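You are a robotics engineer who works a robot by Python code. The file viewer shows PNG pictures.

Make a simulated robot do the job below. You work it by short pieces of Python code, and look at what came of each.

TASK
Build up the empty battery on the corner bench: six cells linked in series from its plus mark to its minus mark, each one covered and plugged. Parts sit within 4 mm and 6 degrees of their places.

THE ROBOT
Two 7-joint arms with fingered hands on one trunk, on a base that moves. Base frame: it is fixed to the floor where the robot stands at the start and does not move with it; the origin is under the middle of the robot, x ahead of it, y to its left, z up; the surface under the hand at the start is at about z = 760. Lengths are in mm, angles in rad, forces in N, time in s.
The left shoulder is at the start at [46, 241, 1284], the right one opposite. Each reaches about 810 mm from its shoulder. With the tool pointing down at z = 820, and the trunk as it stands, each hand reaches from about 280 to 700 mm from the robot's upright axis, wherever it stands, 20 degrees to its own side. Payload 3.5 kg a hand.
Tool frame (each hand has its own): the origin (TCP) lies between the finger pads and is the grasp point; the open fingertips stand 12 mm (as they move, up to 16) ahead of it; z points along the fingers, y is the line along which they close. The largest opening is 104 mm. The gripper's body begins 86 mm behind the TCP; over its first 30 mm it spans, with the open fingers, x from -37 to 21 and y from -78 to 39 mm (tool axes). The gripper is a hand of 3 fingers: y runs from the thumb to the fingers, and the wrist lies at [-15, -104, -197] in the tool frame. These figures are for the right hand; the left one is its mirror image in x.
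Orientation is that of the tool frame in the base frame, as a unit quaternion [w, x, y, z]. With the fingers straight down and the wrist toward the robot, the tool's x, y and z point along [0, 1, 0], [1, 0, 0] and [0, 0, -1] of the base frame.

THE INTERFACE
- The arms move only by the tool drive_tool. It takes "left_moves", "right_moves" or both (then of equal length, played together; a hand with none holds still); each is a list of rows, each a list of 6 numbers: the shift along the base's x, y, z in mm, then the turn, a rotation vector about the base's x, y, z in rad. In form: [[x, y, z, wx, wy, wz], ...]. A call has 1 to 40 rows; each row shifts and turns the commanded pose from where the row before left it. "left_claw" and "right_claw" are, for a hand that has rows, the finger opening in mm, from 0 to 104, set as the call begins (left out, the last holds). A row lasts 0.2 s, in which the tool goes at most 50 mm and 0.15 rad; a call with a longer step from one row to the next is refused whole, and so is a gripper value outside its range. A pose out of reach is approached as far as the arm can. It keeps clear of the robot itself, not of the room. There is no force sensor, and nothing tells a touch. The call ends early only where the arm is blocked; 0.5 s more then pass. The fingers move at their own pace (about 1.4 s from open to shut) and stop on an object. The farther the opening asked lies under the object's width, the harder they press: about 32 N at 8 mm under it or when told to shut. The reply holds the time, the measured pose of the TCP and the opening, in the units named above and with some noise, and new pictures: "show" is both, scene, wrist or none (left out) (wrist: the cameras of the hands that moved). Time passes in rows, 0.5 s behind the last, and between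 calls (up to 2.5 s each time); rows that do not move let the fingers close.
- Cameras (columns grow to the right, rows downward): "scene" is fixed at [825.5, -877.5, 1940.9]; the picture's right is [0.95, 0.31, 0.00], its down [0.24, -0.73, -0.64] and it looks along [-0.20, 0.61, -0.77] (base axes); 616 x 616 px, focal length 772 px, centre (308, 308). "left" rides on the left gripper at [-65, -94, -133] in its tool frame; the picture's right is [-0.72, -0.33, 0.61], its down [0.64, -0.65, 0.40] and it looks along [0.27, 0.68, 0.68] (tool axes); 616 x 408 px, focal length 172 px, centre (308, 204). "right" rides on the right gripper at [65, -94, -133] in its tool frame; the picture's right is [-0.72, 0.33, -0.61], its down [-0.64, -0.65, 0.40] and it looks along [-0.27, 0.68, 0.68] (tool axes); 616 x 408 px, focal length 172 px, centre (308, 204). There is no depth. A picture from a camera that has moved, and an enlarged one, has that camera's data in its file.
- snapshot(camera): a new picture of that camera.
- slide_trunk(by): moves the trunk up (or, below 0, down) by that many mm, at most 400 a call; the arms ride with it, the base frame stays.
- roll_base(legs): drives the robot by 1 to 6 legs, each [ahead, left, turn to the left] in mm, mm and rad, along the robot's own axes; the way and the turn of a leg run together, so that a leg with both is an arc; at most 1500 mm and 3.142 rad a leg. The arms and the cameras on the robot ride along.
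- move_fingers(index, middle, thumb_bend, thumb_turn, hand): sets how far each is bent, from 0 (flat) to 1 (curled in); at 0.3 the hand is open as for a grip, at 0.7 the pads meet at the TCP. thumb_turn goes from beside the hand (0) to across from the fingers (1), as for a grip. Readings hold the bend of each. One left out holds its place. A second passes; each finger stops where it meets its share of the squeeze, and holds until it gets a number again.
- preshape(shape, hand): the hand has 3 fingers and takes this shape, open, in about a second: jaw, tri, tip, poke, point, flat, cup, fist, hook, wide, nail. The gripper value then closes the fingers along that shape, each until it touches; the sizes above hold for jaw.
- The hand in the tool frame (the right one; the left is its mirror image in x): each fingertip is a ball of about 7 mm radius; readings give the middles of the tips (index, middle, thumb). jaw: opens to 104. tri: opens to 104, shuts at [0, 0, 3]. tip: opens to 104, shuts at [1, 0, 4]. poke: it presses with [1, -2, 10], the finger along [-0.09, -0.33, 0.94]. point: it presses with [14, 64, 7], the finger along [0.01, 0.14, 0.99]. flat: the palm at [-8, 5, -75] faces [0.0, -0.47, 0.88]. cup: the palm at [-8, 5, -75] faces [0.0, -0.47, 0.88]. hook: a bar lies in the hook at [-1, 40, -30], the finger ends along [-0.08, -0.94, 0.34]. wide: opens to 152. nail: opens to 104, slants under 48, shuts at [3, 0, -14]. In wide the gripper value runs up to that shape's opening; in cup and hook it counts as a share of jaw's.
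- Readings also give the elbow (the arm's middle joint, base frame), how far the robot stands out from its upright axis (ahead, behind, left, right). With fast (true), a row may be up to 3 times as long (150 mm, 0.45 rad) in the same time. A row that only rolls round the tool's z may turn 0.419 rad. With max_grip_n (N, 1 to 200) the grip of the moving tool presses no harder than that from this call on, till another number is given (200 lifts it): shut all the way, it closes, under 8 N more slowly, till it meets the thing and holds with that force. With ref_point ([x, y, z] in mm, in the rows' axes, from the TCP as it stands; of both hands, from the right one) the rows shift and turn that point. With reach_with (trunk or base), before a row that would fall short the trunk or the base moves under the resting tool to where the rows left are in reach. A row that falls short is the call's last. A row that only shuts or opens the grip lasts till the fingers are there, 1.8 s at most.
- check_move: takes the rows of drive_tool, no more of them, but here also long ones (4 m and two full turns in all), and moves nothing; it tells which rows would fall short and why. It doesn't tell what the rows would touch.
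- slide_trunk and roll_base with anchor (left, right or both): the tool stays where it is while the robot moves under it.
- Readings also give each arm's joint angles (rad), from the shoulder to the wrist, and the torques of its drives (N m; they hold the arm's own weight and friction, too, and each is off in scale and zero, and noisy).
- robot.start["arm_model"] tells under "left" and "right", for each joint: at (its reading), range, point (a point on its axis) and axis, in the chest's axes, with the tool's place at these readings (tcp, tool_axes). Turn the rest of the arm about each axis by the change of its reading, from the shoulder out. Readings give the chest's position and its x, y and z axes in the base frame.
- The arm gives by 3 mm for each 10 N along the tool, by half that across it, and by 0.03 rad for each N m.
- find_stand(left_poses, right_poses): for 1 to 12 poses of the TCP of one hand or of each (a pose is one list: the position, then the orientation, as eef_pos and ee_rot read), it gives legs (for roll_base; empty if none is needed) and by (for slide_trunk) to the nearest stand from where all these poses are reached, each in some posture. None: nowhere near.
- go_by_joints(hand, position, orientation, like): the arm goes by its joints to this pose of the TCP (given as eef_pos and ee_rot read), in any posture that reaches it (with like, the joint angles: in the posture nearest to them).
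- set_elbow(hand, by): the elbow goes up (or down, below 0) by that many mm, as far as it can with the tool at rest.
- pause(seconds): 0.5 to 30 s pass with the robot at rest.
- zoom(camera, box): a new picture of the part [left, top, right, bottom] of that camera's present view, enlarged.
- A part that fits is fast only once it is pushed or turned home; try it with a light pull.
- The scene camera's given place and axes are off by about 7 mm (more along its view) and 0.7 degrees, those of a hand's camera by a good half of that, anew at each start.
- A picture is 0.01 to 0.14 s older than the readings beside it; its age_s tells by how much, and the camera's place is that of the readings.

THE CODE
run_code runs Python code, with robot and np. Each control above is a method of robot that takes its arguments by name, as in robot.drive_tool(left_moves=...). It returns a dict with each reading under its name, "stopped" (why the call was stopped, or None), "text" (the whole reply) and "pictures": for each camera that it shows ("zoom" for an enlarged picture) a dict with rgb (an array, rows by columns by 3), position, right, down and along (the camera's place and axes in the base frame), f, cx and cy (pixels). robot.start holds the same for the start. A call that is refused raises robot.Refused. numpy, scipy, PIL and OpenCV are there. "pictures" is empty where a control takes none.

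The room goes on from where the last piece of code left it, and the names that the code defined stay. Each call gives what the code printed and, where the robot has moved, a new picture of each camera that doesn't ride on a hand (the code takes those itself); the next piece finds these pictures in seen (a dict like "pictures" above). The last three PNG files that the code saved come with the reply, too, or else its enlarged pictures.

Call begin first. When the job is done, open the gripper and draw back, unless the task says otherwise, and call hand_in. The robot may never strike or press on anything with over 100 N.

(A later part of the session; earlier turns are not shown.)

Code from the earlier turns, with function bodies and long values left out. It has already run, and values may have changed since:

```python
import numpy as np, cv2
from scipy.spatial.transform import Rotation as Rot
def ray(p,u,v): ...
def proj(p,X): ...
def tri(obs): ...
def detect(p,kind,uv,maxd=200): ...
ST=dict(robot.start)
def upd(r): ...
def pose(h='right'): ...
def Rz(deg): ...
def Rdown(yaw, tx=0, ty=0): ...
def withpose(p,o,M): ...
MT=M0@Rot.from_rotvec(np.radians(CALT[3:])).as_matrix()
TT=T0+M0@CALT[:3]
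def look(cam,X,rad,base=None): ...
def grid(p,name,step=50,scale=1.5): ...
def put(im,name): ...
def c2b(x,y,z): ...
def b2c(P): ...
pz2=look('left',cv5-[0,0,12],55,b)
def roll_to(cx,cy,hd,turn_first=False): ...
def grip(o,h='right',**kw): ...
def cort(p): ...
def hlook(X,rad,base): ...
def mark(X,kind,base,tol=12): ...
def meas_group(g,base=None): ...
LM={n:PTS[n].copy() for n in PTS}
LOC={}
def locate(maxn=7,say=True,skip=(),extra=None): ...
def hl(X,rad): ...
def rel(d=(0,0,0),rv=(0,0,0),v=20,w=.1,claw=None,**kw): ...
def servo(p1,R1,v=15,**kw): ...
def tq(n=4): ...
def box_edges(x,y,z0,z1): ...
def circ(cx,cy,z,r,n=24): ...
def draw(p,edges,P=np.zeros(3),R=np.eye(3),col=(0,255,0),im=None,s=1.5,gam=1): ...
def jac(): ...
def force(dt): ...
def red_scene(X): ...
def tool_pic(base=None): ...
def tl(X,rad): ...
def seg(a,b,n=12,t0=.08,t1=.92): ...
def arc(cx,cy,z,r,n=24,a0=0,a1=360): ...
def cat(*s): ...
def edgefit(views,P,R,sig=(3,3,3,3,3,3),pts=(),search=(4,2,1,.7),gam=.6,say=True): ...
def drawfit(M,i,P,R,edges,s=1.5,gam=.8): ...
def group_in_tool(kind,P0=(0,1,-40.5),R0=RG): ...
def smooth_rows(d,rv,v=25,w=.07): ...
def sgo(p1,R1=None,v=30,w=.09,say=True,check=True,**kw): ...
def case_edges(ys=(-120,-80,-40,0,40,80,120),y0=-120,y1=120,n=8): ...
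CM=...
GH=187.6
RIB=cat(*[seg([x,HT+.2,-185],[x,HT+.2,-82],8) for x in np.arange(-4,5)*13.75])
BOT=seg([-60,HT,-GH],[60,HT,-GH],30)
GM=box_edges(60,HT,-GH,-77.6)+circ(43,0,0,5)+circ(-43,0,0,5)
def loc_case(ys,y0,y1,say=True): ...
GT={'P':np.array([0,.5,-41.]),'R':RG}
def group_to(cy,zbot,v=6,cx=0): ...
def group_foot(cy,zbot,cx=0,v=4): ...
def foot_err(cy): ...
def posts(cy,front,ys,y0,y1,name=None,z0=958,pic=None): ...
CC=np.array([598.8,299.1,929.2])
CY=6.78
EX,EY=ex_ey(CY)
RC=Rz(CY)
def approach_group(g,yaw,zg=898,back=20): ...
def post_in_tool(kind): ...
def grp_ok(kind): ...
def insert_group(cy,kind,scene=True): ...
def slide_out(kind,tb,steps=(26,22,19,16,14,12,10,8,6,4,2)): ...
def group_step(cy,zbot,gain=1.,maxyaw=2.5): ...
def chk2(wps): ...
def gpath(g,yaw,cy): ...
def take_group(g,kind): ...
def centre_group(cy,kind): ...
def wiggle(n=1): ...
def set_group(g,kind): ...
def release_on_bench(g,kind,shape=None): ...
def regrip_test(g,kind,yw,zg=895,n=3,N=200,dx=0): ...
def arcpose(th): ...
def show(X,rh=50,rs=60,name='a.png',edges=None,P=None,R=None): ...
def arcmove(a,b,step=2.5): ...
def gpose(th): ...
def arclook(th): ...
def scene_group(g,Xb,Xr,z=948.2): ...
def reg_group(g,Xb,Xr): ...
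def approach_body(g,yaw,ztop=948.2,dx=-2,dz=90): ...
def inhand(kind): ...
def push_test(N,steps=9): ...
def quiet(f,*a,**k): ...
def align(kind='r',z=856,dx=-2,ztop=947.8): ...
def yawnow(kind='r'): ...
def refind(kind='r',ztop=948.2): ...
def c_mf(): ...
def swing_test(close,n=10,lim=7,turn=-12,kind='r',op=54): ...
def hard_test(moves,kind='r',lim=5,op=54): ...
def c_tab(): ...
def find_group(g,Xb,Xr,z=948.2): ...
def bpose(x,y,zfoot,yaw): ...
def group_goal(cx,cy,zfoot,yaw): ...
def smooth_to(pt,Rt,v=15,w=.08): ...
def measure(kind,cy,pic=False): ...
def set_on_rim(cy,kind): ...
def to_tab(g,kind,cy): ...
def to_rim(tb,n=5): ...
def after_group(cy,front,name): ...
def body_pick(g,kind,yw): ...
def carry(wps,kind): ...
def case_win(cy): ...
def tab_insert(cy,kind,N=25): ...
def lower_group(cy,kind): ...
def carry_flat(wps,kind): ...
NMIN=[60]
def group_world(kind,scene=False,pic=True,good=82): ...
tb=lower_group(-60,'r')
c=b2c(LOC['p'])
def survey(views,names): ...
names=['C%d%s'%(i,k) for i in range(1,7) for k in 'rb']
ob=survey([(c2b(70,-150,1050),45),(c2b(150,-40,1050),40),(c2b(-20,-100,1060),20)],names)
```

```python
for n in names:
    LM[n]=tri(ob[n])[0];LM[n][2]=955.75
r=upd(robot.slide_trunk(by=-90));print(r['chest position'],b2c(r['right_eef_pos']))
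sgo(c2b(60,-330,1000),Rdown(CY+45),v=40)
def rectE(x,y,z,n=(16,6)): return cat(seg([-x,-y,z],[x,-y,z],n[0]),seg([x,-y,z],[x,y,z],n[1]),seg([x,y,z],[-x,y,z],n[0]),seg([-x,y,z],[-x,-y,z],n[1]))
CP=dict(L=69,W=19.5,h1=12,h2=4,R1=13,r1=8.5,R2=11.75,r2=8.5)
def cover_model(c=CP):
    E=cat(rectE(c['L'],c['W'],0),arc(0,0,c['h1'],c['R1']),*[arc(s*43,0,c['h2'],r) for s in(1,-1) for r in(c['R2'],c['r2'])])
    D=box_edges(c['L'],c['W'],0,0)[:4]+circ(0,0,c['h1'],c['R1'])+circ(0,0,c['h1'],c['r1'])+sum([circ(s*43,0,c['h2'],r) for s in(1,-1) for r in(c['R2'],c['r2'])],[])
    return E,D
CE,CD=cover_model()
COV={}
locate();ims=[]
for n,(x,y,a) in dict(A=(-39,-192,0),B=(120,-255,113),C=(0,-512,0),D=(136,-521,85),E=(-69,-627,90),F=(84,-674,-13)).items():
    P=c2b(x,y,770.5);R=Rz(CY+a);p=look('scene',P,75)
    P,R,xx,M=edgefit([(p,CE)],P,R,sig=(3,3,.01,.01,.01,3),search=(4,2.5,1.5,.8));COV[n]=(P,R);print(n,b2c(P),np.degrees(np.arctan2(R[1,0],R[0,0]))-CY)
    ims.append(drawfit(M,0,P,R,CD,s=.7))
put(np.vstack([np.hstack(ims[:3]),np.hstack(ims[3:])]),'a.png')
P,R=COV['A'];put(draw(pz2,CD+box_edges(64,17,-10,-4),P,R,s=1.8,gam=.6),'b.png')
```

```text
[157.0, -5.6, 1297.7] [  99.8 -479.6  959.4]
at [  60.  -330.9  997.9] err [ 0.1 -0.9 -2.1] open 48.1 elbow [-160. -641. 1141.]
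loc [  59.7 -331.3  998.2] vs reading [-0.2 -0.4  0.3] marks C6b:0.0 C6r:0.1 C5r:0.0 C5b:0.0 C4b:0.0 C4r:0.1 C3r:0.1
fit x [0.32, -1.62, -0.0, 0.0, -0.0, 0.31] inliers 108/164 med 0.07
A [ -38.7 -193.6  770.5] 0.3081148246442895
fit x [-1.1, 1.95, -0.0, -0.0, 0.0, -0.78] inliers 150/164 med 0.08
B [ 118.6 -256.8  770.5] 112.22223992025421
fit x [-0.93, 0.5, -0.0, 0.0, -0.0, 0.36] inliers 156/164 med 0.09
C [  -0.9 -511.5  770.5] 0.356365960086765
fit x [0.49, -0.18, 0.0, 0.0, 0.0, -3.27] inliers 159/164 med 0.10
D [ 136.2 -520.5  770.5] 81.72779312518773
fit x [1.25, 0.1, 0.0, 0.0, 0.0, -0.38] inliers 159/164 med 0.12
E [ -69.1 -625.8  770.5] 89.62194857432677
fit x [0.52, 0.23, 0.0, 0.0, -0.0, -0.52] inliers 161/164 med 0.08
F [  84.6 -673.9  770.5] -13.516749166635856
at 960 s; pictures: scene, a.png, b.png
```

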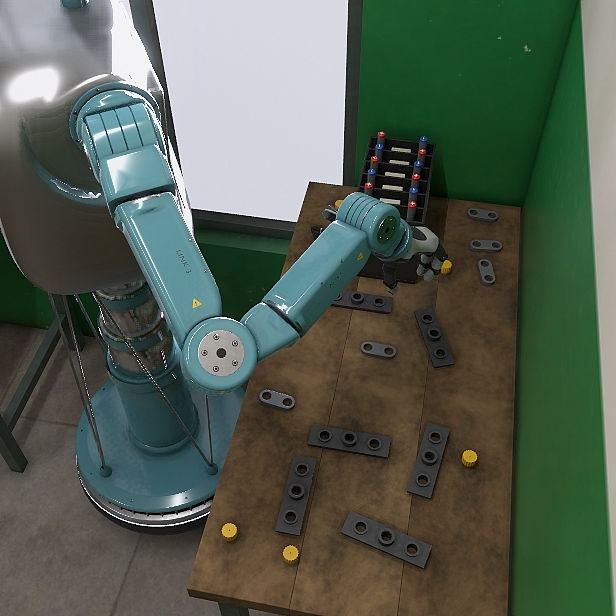

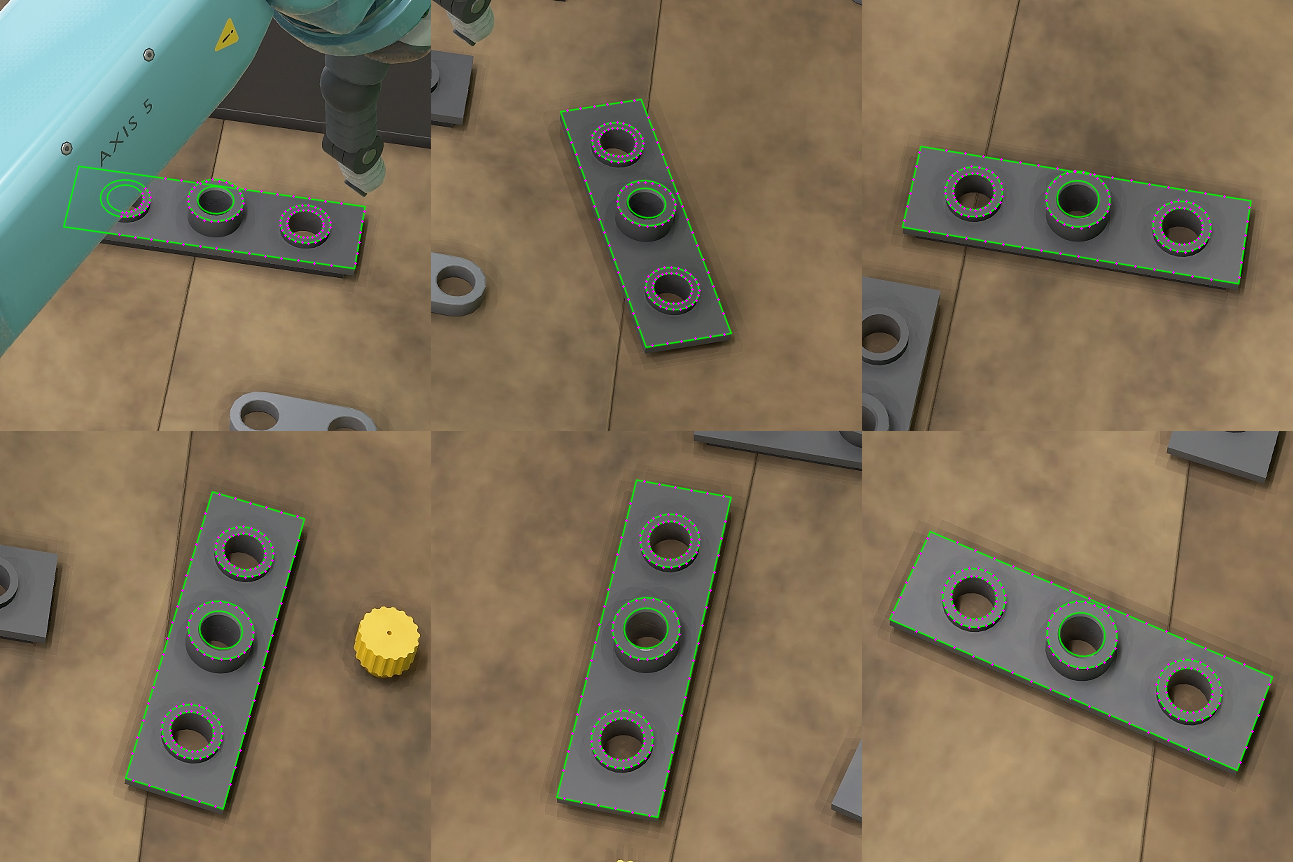

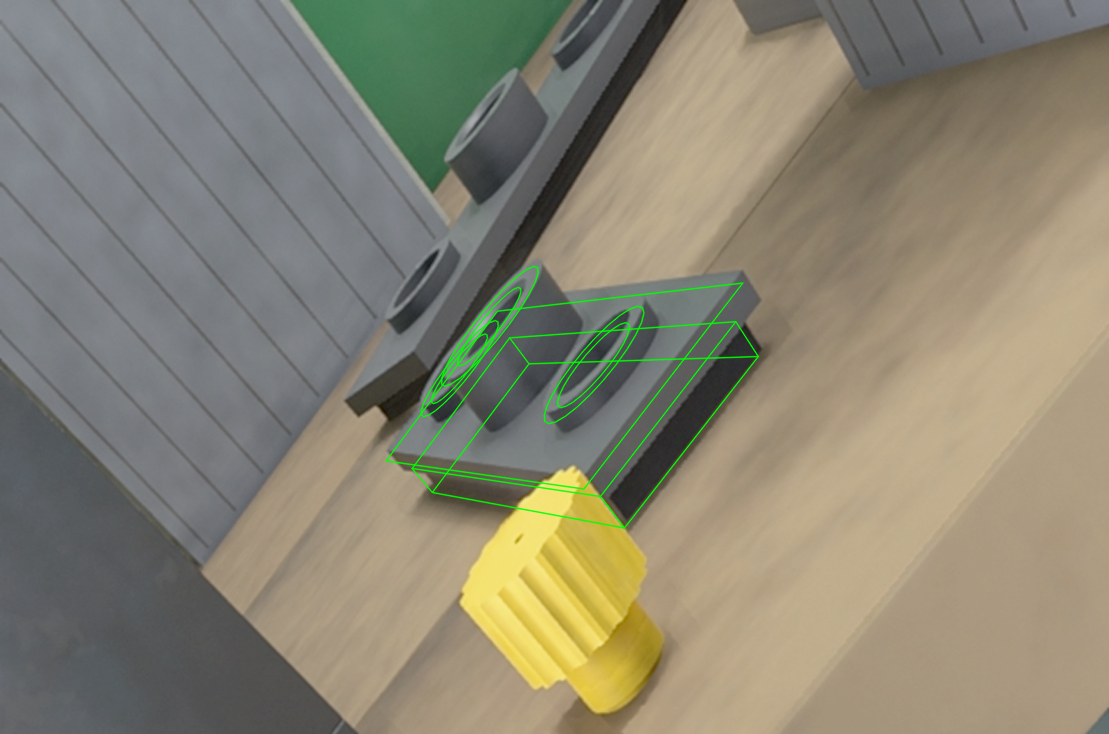

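```python
import inspect
from PIL import Image
r=robot.snapshot(camera='scene')
Image.fromarray(r['pictures']['scene']['rgb']).resize((1232,1232)).save('a.png')
print(pose())
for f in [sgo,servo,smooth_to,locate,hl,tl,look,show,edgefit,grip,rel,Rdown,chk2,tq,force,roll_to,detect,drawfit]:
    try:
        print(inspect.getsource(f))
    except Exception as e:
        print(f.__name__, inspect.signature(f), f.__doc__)
print(LM.keys())
print(COV)
```

```text
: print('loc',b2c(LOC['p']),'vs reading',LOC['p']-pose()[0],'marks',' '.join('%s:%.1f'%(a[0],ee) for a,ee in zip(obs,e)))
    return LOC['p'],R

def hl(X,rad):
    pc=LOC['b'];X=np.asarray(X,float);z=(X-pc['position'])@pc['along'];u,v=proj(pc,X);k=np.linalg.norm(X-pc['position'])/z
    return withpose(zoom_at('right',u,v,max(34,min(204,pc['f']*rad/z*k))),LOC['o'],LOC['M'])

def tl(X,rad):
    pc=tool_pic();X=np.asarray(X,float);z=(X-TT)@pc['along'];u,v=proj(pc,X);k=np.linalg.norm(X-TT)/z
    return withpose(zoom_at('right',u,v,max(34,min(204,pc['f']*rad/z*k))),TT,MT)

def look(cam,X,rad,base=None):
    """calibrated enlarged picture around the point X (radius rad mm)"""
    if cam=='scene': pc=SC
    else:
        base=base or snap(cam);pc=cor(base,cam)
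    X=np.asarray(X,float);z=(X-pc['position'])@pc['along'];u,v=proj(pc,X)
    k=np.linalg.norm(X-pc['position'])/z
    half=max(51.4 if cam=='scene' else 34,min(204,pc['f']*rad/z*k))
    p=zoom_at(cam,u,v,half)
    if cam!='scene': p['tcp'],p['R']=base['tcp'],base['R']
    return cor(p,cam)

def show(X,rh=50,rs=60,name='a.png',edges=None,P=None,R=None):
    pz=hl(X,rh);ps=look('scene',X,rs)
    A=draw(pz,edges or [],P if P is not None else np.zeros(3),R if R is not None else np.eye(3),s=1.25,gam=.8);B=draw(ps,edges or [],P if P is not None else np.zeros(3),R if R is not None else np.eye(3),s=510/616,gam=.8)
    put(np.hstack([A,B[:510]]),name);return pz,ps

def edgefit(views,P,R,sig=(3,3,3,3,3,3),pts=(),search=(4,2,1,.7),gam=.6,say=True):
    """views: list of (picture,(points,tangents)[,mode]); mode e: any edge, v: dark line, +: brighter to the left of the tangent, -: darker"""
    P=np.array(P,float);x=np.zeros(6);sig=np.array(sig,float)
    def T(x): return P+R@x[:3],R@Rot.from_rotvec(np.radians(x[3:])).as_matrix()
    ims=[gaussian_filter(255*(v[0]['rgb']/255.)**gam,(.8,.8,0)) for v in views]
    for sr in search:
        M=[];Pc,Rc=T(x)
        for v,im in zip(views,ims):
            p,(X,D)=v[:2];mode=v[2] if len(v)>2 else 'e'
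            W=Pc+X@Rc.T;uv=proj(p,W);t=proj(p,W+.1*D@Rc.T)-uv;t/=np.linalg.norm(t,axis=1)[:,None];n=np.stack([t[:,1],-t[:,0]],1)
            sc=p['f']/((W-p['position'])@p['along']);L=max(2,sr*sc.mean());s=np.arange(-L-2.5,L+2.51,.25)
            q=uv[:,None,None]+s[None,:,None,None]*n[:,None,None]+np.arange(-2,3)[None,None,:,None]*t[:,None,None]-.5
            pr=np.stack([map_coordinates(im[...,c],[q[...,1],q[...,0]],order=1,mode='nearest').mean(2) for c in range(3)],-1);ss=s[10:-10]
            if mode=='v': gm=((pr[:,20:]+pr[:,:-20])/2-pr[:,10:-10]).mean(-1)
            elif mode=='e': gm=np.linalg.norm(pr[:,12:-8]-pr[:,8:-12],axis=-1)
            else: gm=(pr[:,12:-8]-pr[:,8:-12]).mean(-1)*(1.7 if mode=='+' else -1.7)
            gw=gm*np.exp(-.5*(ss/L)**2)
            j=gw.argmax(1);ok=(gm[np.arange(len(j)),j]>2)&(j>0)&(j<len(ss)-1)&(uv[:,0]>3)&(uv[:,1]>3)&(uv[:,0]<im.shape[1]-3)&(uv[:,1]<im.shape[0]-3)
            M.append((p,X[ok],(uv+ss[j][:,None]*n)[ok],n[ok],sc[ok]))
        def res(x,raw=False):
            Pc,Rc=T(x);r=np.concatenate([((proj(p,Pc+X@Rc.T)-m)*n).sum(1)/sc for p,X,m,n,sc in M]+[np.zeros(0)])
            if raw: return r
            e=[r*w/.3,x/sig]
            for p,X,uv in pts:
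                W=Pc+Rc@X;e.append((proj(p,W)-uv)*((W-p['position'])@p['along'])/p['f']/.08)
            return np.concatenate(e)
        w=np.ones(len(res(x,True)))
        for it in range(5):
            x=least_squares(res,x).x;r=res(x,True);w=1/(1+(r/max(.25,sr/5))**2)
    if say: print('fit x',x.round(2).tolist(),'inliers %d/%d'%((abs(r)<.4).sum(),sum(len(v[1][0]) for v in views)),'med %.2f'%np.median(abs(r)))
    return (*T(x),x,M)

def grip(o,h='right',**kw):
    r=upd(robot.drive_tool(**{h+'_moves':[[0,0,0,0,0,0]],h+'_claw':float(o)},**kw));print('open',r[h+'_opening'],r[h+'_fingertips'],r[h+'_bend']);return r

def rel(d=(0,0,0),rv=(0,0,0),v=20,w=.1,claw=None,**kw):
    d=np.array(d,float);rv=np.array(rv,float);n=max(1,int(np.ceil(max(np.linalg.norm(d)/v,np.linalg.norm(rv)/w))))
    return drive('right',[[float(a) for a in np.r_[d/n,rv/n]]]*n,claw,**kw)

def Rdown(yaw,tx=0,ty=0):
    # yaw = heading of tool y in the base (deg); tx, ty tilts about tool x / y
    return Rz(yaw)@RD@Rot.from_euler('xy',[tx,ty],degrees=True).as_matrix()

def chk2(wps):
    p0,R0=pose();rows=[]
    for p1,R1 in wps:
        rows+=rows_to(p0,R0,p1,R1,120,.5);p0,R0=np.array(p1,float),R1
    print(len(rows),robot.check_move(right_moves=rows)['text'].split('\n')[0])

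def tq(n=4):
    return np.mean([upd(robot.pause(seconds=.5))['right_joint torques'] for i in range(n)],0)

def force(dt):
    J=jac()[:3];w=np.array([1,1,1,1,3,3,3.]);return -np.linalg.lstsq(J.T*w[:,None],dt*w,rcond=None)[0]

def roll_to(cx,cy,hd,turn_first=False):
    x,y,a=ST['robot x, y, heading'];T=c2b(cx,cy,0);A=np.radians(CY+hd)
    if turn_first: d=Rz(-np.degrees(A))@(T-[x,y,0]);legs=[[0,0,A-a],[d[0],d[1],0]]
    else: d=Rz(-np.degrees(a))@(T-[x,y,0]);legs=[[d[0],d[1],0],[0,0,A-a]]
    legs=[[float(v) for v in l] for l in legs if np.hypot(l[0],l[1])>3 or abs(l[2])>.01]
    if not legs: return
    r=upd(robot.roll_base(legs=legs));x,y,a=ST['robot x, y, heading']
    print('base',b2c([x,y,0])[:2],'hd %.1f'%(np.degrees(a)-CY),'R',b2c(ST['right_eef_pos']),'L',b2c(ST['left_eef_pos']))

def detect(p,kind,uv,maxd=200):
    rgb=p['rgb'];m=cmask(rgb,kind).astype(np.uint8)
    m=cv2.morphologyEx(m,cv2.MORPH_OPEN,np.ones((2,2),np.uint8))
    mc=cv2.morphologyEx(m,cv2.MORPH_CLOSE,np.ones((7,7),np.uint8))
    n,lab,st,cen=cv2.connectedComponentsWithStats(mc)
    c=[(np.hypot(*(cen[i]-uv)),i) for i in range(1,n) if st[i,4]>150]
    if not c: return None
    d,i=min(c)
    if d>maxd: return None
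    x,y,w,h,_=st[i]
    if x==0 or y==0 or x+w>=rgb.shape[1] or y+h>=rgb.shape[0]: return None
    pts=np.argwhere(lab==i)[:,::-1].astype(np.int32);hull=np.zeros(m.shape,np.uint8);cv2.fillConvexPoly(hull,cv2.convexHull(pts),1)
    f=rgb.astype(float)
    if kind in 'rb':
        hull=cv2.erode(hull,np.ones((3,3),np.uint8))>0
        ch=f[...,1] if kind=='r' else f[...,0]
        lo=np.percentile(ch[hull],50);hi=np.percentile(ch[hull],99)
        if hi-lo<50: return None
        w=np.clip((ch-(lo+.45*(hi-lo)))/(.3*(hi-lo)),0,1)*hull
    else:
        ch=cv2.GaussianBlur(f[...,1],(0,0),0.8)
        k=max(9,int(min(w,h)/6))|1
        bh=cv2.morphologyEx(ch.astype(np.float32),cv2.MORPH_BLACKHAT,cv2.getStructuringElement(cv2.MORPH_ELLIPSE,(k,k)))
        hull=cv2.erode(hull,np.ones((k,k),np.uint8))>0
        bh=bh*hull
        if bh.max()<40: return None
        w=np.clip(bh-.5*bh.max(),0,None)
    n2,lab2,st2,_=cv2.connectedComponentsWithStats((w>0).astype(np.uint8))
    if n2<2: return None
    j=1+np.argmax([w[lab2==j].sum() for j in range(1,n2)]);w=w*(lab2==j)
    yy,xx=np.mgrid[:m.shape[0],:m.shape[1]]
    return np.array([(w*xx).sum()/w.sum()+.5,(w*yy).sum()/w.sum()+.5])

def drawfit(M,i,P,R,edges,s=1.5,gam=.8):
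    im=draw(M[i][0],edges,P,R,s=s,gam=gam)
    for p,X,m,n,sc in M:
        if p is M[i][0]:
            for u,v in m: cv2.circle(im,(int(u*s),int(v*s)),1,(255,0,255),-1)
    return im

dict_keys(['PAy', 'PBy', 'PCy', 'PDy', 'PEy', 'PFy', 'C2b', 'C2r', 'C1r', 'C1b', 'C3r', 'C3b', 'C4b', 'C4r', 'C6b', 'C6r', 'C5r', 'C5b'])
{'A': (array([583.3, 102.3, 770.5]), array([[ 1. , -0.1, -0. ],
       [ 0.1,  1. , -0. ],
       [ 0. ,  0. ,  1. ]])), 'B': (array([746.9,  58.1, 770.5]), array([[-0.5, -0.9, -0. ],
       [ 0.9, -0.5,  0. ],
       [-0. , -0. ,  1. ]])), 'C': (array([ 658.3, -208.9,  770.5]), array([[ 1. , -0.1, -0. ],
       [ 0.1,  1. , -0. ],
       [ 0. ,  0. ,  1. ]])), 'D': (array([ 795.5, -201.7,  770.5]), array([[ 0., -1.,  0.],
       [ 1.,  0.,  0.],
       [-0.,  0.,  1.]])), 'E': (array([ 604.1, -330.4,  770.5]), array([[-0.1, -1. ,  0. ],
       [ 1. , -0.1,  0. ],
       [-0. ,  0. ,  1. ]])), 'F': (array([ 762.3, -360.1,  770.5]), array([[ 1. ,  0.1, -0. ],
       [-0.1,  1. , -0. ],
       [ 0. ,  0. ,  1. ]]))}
at 960 s; pictures: a.png
```

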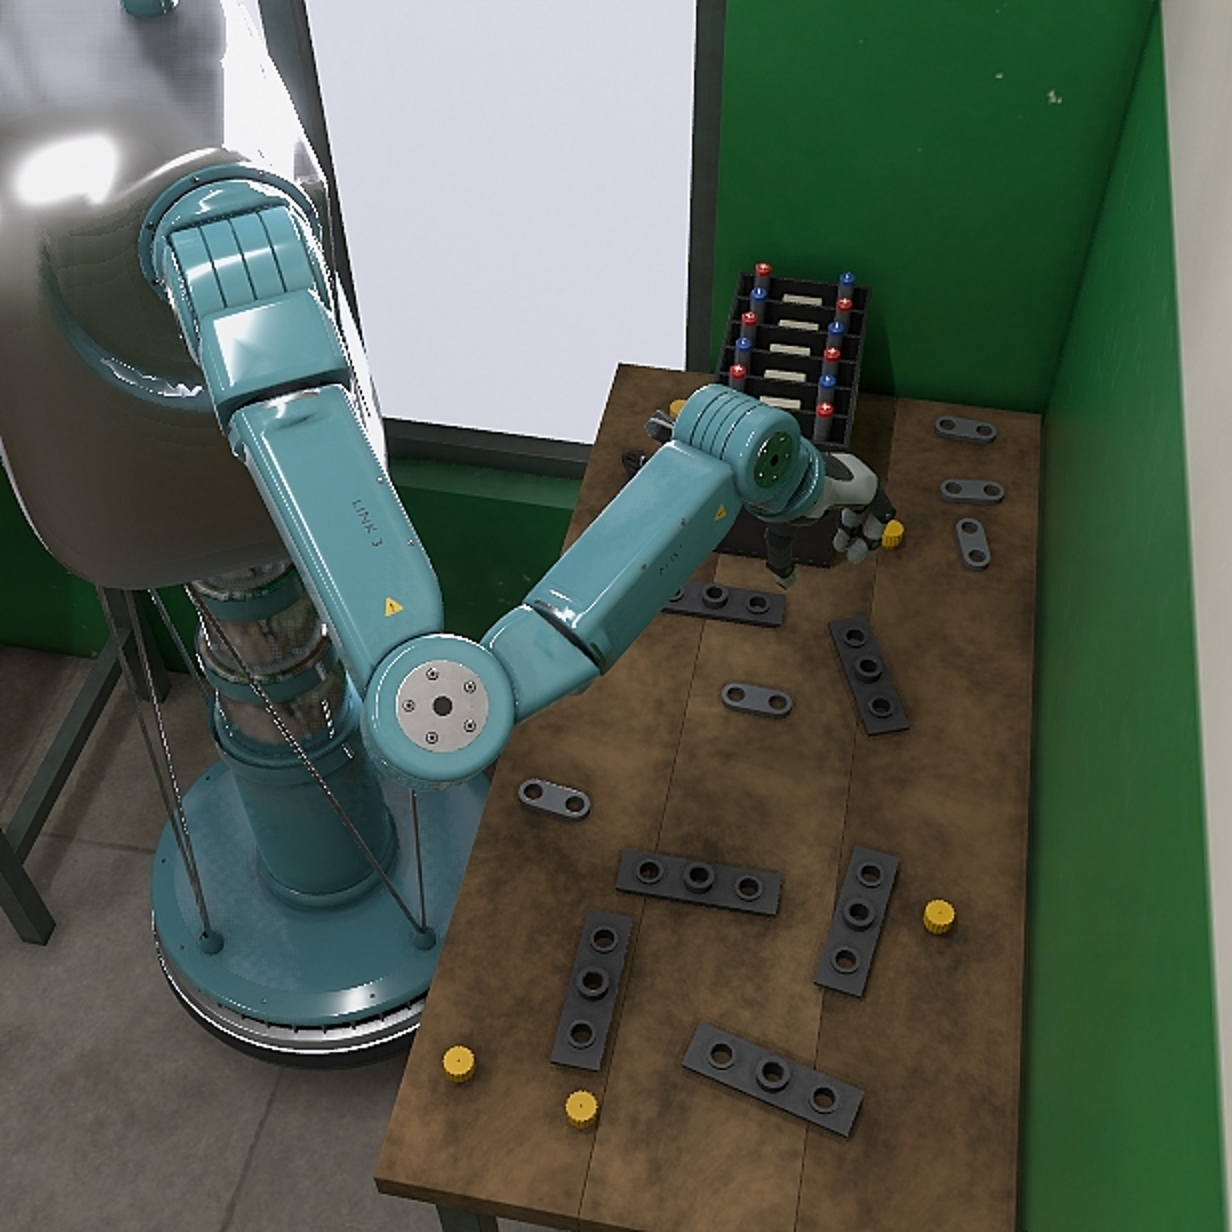

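```python
upd(robot.preshape(shape='tip',hand='right'))
grip(40,max_grip_n=8)
PA,RA=COV['A']
Rg=Rdown(CY+40)
chk2([(c2b(-38.7,-230,900),Rg),(c2b(-38.7,-193.6,782),Rg),(c2b(-38.7,-230,1000),Rg),(c2b(0,100,1000),Rg),(c2b(0,100,944),Rg)])
sgo(c2b(-38.7,-225,880),Rg,v=40)
sgo(c2b(-38.7,-196,825),Rg,v=25)
locate()
pz,ps=show(PA,85,90,edges=CD,P=PA,R=RA)
print(ST['right_joint angles'] if 'right_joint angles' in ST else ST.keys())
```

```text
open 40.8 [[0.0, 26.6, 3.9], [-8.8, -4.5, -46.5], [0.4, -28.0, 3.0]] [0.54, 0.93, 0.55, 1.0]
10 every row is in reach
at [ -39.1 -224.6  880.8] err [-0.4  0.4  0.8] open 39.9 elbow [-214. -558. 1040.]
at [ -38.5 -195.9  824.3] err [ 0.2  0.1 -0.7] open 39.9 elbow [-230. -528. 1023.]
loc [ -39.  -197.3  826.5] vs reading [-0.3 -1.4  2.2] marks C6b:0.3 PCy:0.1 C6r:0.3 C5b:0.1 C4r:3.6 PAy:0.2
[0.105, 0.473, -0.524, 1.881, 0.11, -1.091, 0.545]
at 966 s; pictures: scene, a.png
```

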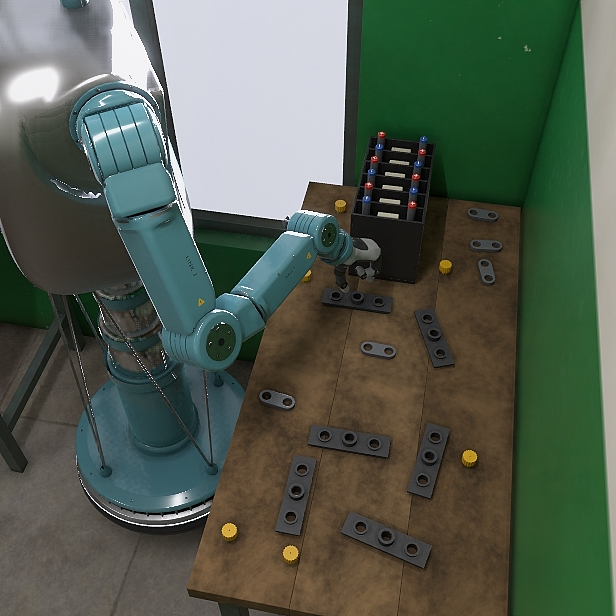

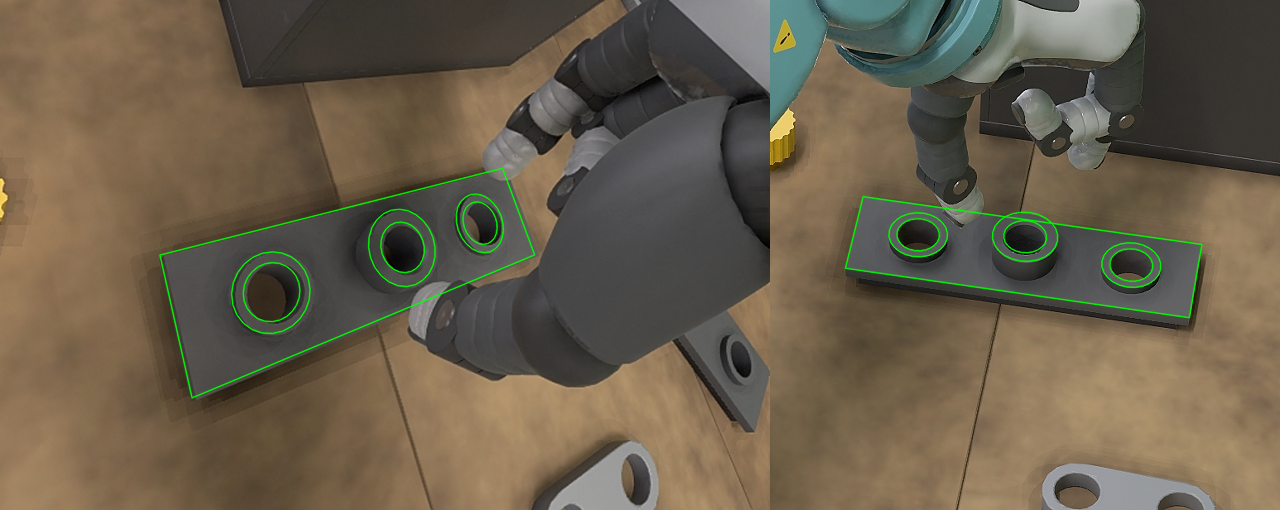

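```python
def fix_loc(P0,R0,P,R):
    dR=R0@R.T;o=P0+dR@(LOC['o']-P);Mm=dR@LOC['M'];Rt=Mm@MT.T;LOC.update(o=o,M=Mm,R=Rt,p=o-Rt@TT,b=withpose(LOC['b'],o,Mm))
def loc_cover(n,say=True):
    P0,R0=COV[n];locate(say=False)
    ph=hl(P0,85)
    P,R,x,M=edgefit([(ph,CE)],P0,R0,sig=(2,2,1.5,.1,.1,.5),search=(3,2,1,.7),say=say)
    yaw=np.degrees(np.arctan2(R[1,0],R[0,0]))
    R0=Rz(yaw);COV[n]=(P0,R0)
    fix_loc(P0,R0,P,R)
    if say: print('loc',b2c(LOC['p']),'rel cover',LOC['p']-P0,'vs reading',LOC['p']-pose()[0])
    return M
loc_cover('A')
PA,RA=COV['A']
smooth_to(PA+[0,0,27],Rg)
loc_cover('A')
smooth_to(PA+[0,0,12.5],Rg,v=6)
loc_cover('A')
print(ST['right_fingertips'])
pz,ps=show(PA+[0,0,10],50,60,edges=CD,P=PA,R=RA)
```

```text
fit x [0.25, -0.84, 2.02, 0.01, 0.02, -0.02] inliers 141/164 med 0.09
loc [ -39.2 -196.4  824.5] rel cover [-0.2 -2.8 54. ] vs reading [-0.7 -0.6  0.2]
fit x [0.29, -0.74, 1.04, 0.01, 0.03, -0.0] inliers 123/164 med 0.09
loc [ -37.6 -193.8  798.5] rel cover [ 1.1  0.  28. ] vs reading [-0.3 -0.5  0.5]
fit x [0.24, -0.17, 0.57, 0.01, 0.05, -0.01] inliers 113/164 med 0.09
loc [ -38.8 -192.9  783. ] rel cover [-0.2  0.7 12.5] vs reading [-0.3 -0.5  1.4]
[[0.0, 26.6, 3.9], [-8.8, -4.5, -46.5], [0.4, -28.0, 3.0]]
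at 968 s; pictures: scene, a.png
```

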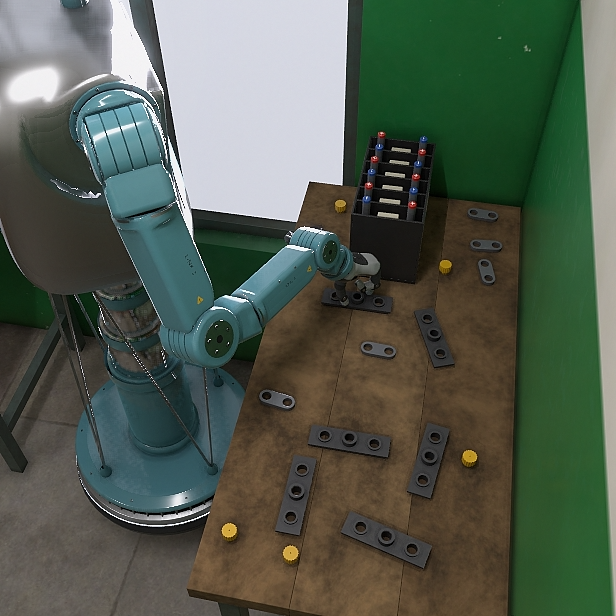

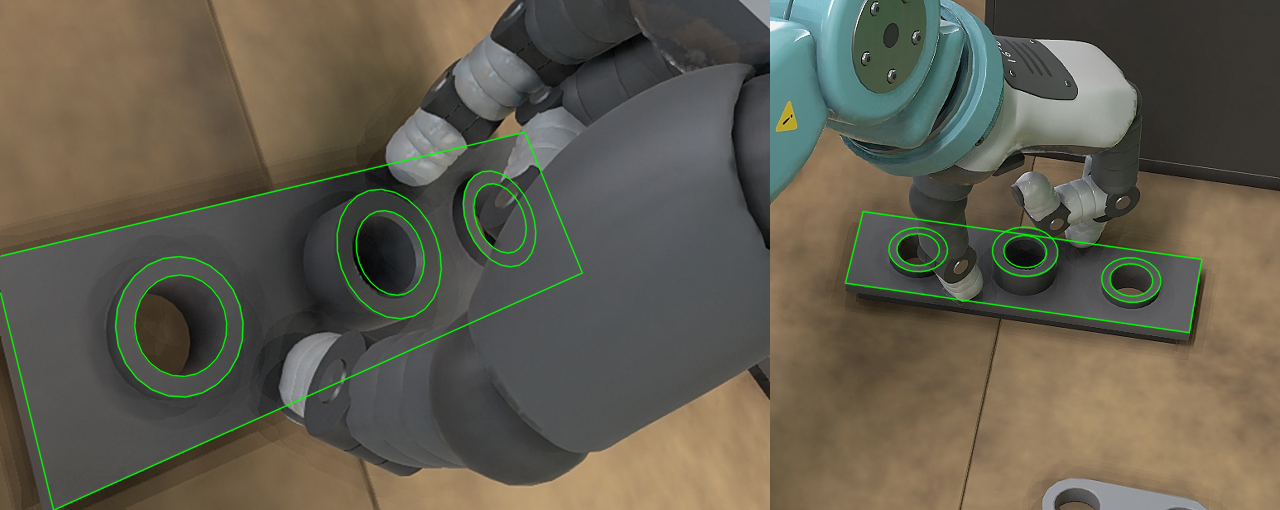

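```python
servo(PA+[0,0,12.0]-.3*Rg[:,0],Rg,v=2)
loc_cover('A')
grip(0,max_grip_n=7)
def in_hand(Pt,Rt,edges=None,rad=85,sig=(2,2,2,3,3,3),say=True):
    ph=tl(Pt,rad)
    P,R,x,M=edgefit([(ph,edges or CE)],Pt,Rt,sig=sig,search=(3,2,1,.7),say=say)
    return P,R,M
HP=LOC['R'].T@(PA-LOC['p']);HR=LOC['R'].T@RA
print(HP)
HP,HR,M=in_hand(HP,HR);print('in hand',HP)
rel((0,0,16),v=4)
HP,HR,M=in_hand(HP,HR);print('in hand',HP,ST['right_opening'],ST['right_fingertips'])
locate()
Pw=LOC['p']+LOC['R']@HP;Rw=LOC['R']@HR
print(b2c(Pw),Rot.from_matrix(RC.T@Rw).as_euler('xyz',degrees=True))
pz,ps=show(Pw,80,80,edges=CD,P=Pw,R=Rw)
```

```text
fit x [0.41, -0.29, 0.57, 0.0, 0.03, -0.03] inliers 109/164 med 0.09
loc [ -38.7 -193.5  783.2] rel cover [-0.   0.1 12.7] vs reading [-0.1 -0.9  0.4]
open 26.2 [[0.2, 23.3, 5.3], [-8.8, -4.5, -46.5], [0.2, -21.3, 2.6]] [0.57, 0.93, 0.6, 1.0]
[-0.1 -0.  12.7]
fit x [-1.54, -1.16, -0.19, 0.12, 0.39, -0.17] inliers 108/164 med 0.08
in hand [-0.  -1.9 12.8]
fit x [-1.29, -0.51, -0.43, 0.54, 0.02, -1.68] inliers 110/164 med 0.07
in hand [ 0.4 -3.2 13.3] 17.9 [[0.1, 14.1, 4.4], [-9.1, -2.8, -53.1], [0.2, -21.3, 2.6]]
loc [ -39.1 -195.2  798.9] vs reading [-0.6 -2.   0.7] marks PCy:0.1 PAy:0.1
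[ -41.9 -197.1  785.6] [ 0.5  0.5 -1.6]
at 971 s; pictures: scene, a.png
```

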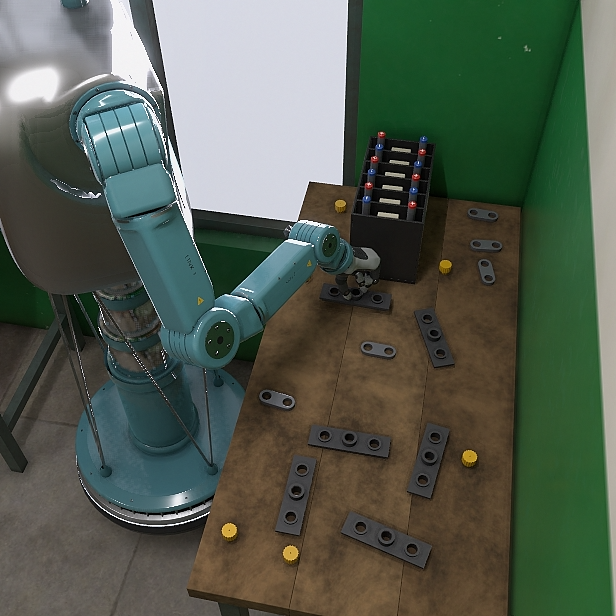

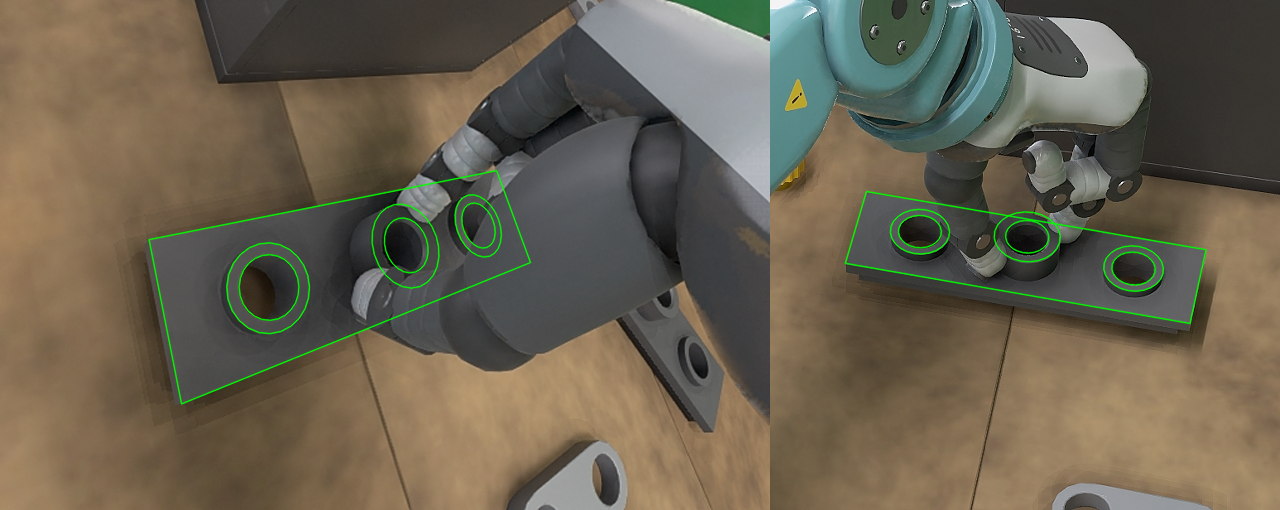

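```python
upd(robot.pause(seconds=1));print(ST['right_opening'],ST['right_fingertips'])
HP,HR,M=in_hand(HP,HR);print('in hand',HP)
sgo(c2b(-38,-215,1005),v=35)
def tcp_for(Pw,Rw): 
    R=Rw@HR.T;return Pw-R@HP,R
def where(say=True,skip=(),rad=85):
    global HP,HR
    HP,HR,M=in_hand(HP,HR,sig=(1,1,1,1.5,1.5,1.5),say=say,rad=rad,edges=HE)
    locate(say=say,skip=skip)
    Pw=LOC['p']+LOC['R']@HP;Rw=LOC['R']@HR
    print('held at',np.round(b2c(Pw),2).tolist(),'rpy',Rot.from_matrix(RC.T@Rw).as_euler('xyz',degrees=True).round(2).tolist(),'HP',HP.round(2).tolist())
    return Pw,Rw
HE=CE
p,R=tcp_for(c2b(0,85,988),RC)
sgo(p,R,v=35)
Pw,Rw=where()
pz,ps=show(Pw-[0,0,15],100,100,edges=CD,P=Pw,R=Rw)
```

```text
17.9 [[1.0, 14.8, 3.8], [-8.8, -2.3, -58.7], [0.2, -21.3, 2.6]]
fit x [-0.1, 0.3, -0.17, 0.22, 0.22, 1.15] inliers 109/164 med 0.08
in hand [ 0.7 -3.1 13.4]
at [ -38.5 -215.2 1005.3] err [-0.4 -0.2  0.3] open 17.9 elbow [-168. -523. 1049.]
at [   2.9   87.9 1001.9] err [0.  1.2 0.5] open 17.9 elbow [-124. -259. 1158.]
fit x [0.02, 0.12, -0.25, 0.08, 0.48, -0.51] inliers 110/164 med 0.08
loc [   2.7   85.6 1001.5] vs reading [ 0.  -2.2 -0.4] marks C2b:0.9 C3r:0.1 C4b:0.0 C3b:0.1 C4r:0.0 C5b:0.0 PAy:1.3
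held at [-0.08, 84.04, 987.86] rpy [-0.04, 0.55, -0.61] HP [0.81, -3.03, 13.68]
at 977 s; pictures: scene, a.png
```

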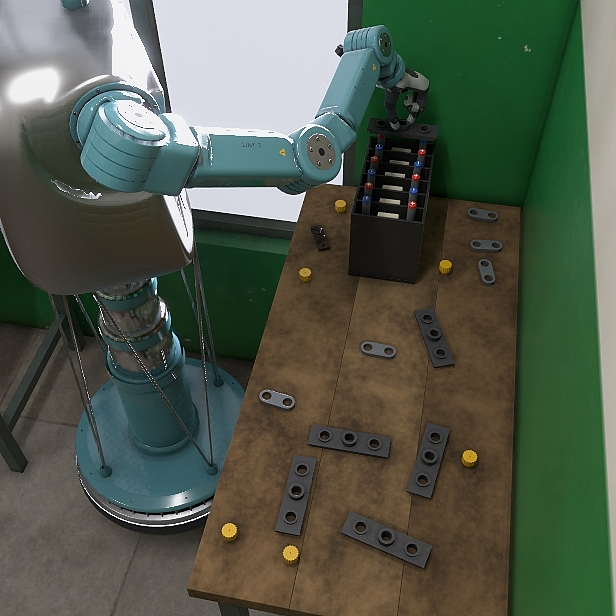

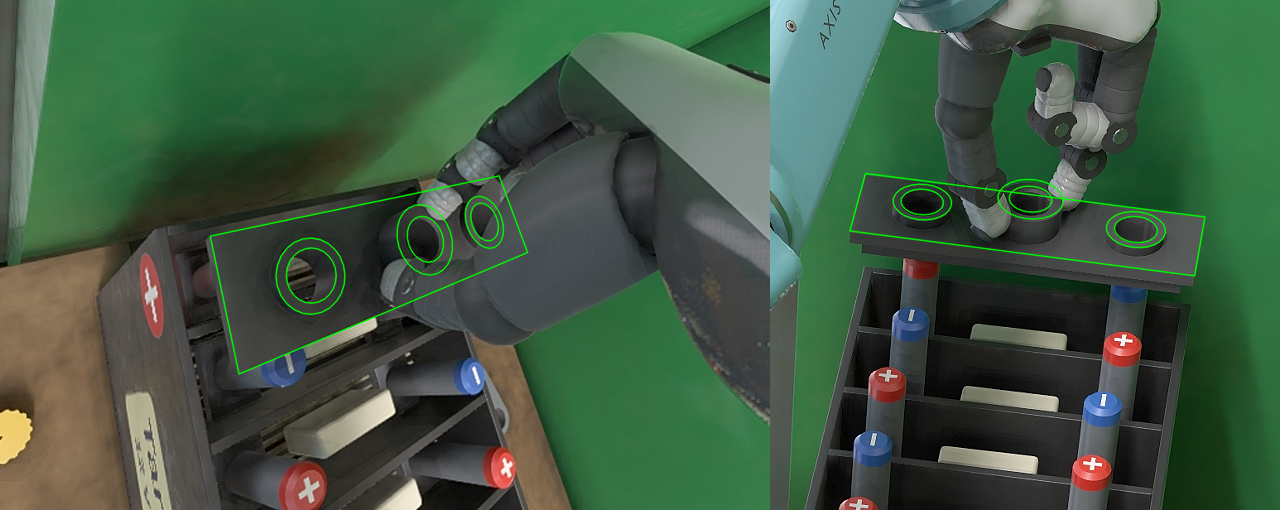

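```python
def aim(x,y,z,yaw=0,v=8,level=1.):
    Rw=RC@Rz(yaw)
    p,R=tcp_for(c2b(x,y,z),Rw)
    return smooth_to(p,R,v=v,w=.03)
aim(0.1,100.3,976)
Pw,Rw=where()
aim(0.1,100.3,969.5,v=3)
Pw,Rw=where()
pz,ps=show(Pw-[0,0,10],85,80,edges=CD,P=Pw,R=Rw)
```

```text
fit x [-0.99, 0.16, -0.08, -1.18, 1.73, 0.0] inliers 63/164 med 0.25
loc [  2.7 102.  989.4] vs reading [ 0.2 -2.   0.2] marks C2b:0.1 C3r:0.1 C3b:0.1 C4r:0.0 C5b:0.0 PAy:1.7
held at [-0.87, 100.53, 975.63] rpy [-1.15, 1.79, -0.11] HP [1.58, -3.67, 13.74]
fit x [-0.07, 0.85, 0.52, 0.15, 1.72, 0.69] inliers 96/164 med 0.17
loc [  3.8 101.1 984. ] vs reading [ 0.3 -0.4  0.9] marks C2b:0.1 C3r:0.1 C3b:0.1 C4r:0.0 C5b:0.0 PAy:1.9
held at [0.59, 100.79, 970.63] rpy [0.0, 1.7, 0.61] HP [2.26, -3.15, 13.22]
at 980 s; pictures: scene, a.png
```

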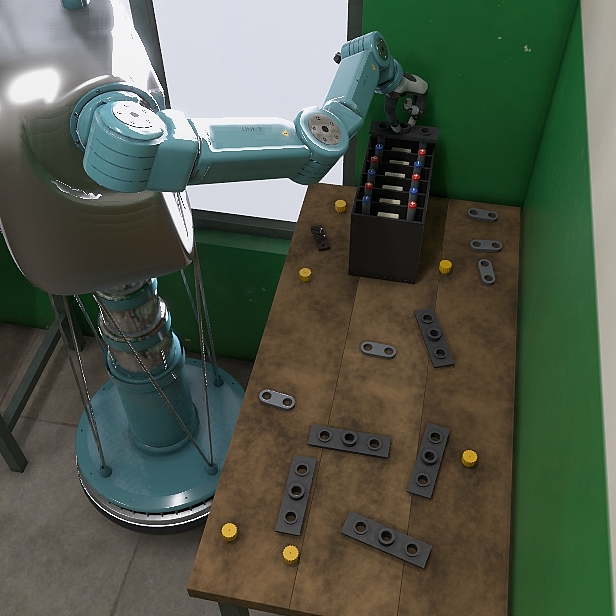

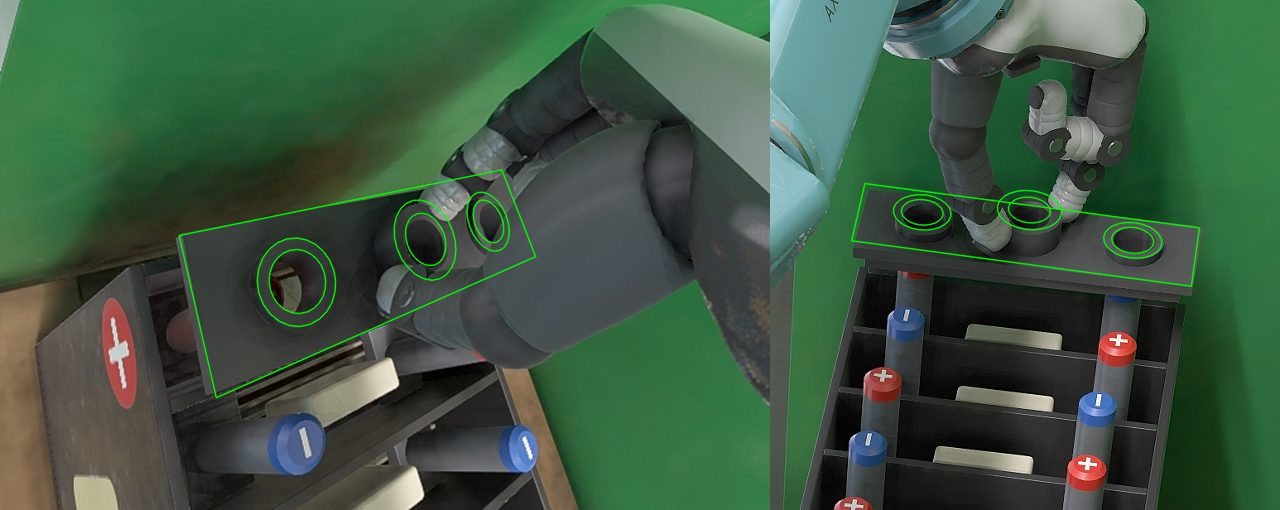

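```python
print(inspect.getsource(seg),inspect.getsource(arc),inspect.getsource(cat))
X,D=CE
print(np.unique(X[:,2].round(2)))
for z in np.unique(X[:,2].round(2)):
    m=abs(X[:,2]-z)<.01
    c=np.where(abs(X[m,0])>25,np.sign(X[m,0])*43,0)
    print(z,m.sum(),np.unique(np.hypot(X[m,0]-c,X[m,1]).round(1))[:6], X[m].max(0))
ph=hl(Pw,80);ps=look('scene',Pw,75)
P2,R2,x,M=edgefit([(ph,CE),(ps,CE)],Pw,Rw,sig=(2,2,2,2,2,2),search=(2,1,.7),gam=.45)
print(b2c(P2),Rot.from_matrix(RC.T@R2).as_euler('xyz',degrees=True))
put(drawfit(M,0,P2,R2,CD,s=2,gam=.5),'a.png');put(drawfit(M,1,P2,R2,CD,s=1.6,gam=.5),'b.png')
```

```text
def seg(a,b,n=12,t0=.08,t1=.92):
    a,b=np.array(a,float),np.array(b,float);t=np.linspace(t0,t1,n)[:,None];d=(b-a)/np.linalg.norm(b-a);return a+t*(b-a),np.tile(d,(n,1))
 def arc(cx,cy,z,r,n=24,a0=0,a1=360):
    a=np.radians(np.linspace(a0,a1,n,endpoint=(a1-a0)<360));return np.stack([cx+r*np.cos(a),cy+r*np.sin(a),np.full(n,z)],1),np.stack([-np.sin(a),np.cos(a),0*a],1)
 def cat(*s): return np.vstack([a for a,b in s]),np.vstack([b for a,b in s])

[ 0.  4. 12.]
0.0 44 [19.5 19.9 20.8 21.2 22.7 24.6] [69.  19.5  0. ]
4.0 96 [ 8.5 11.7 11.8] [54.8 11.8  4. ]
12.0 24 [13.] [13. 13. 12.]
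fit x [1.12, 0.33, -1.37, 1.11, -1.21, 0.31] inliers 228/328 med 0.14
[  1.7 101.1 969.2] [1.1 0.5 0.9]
at 980 s; pictures: a.png, b.png
```

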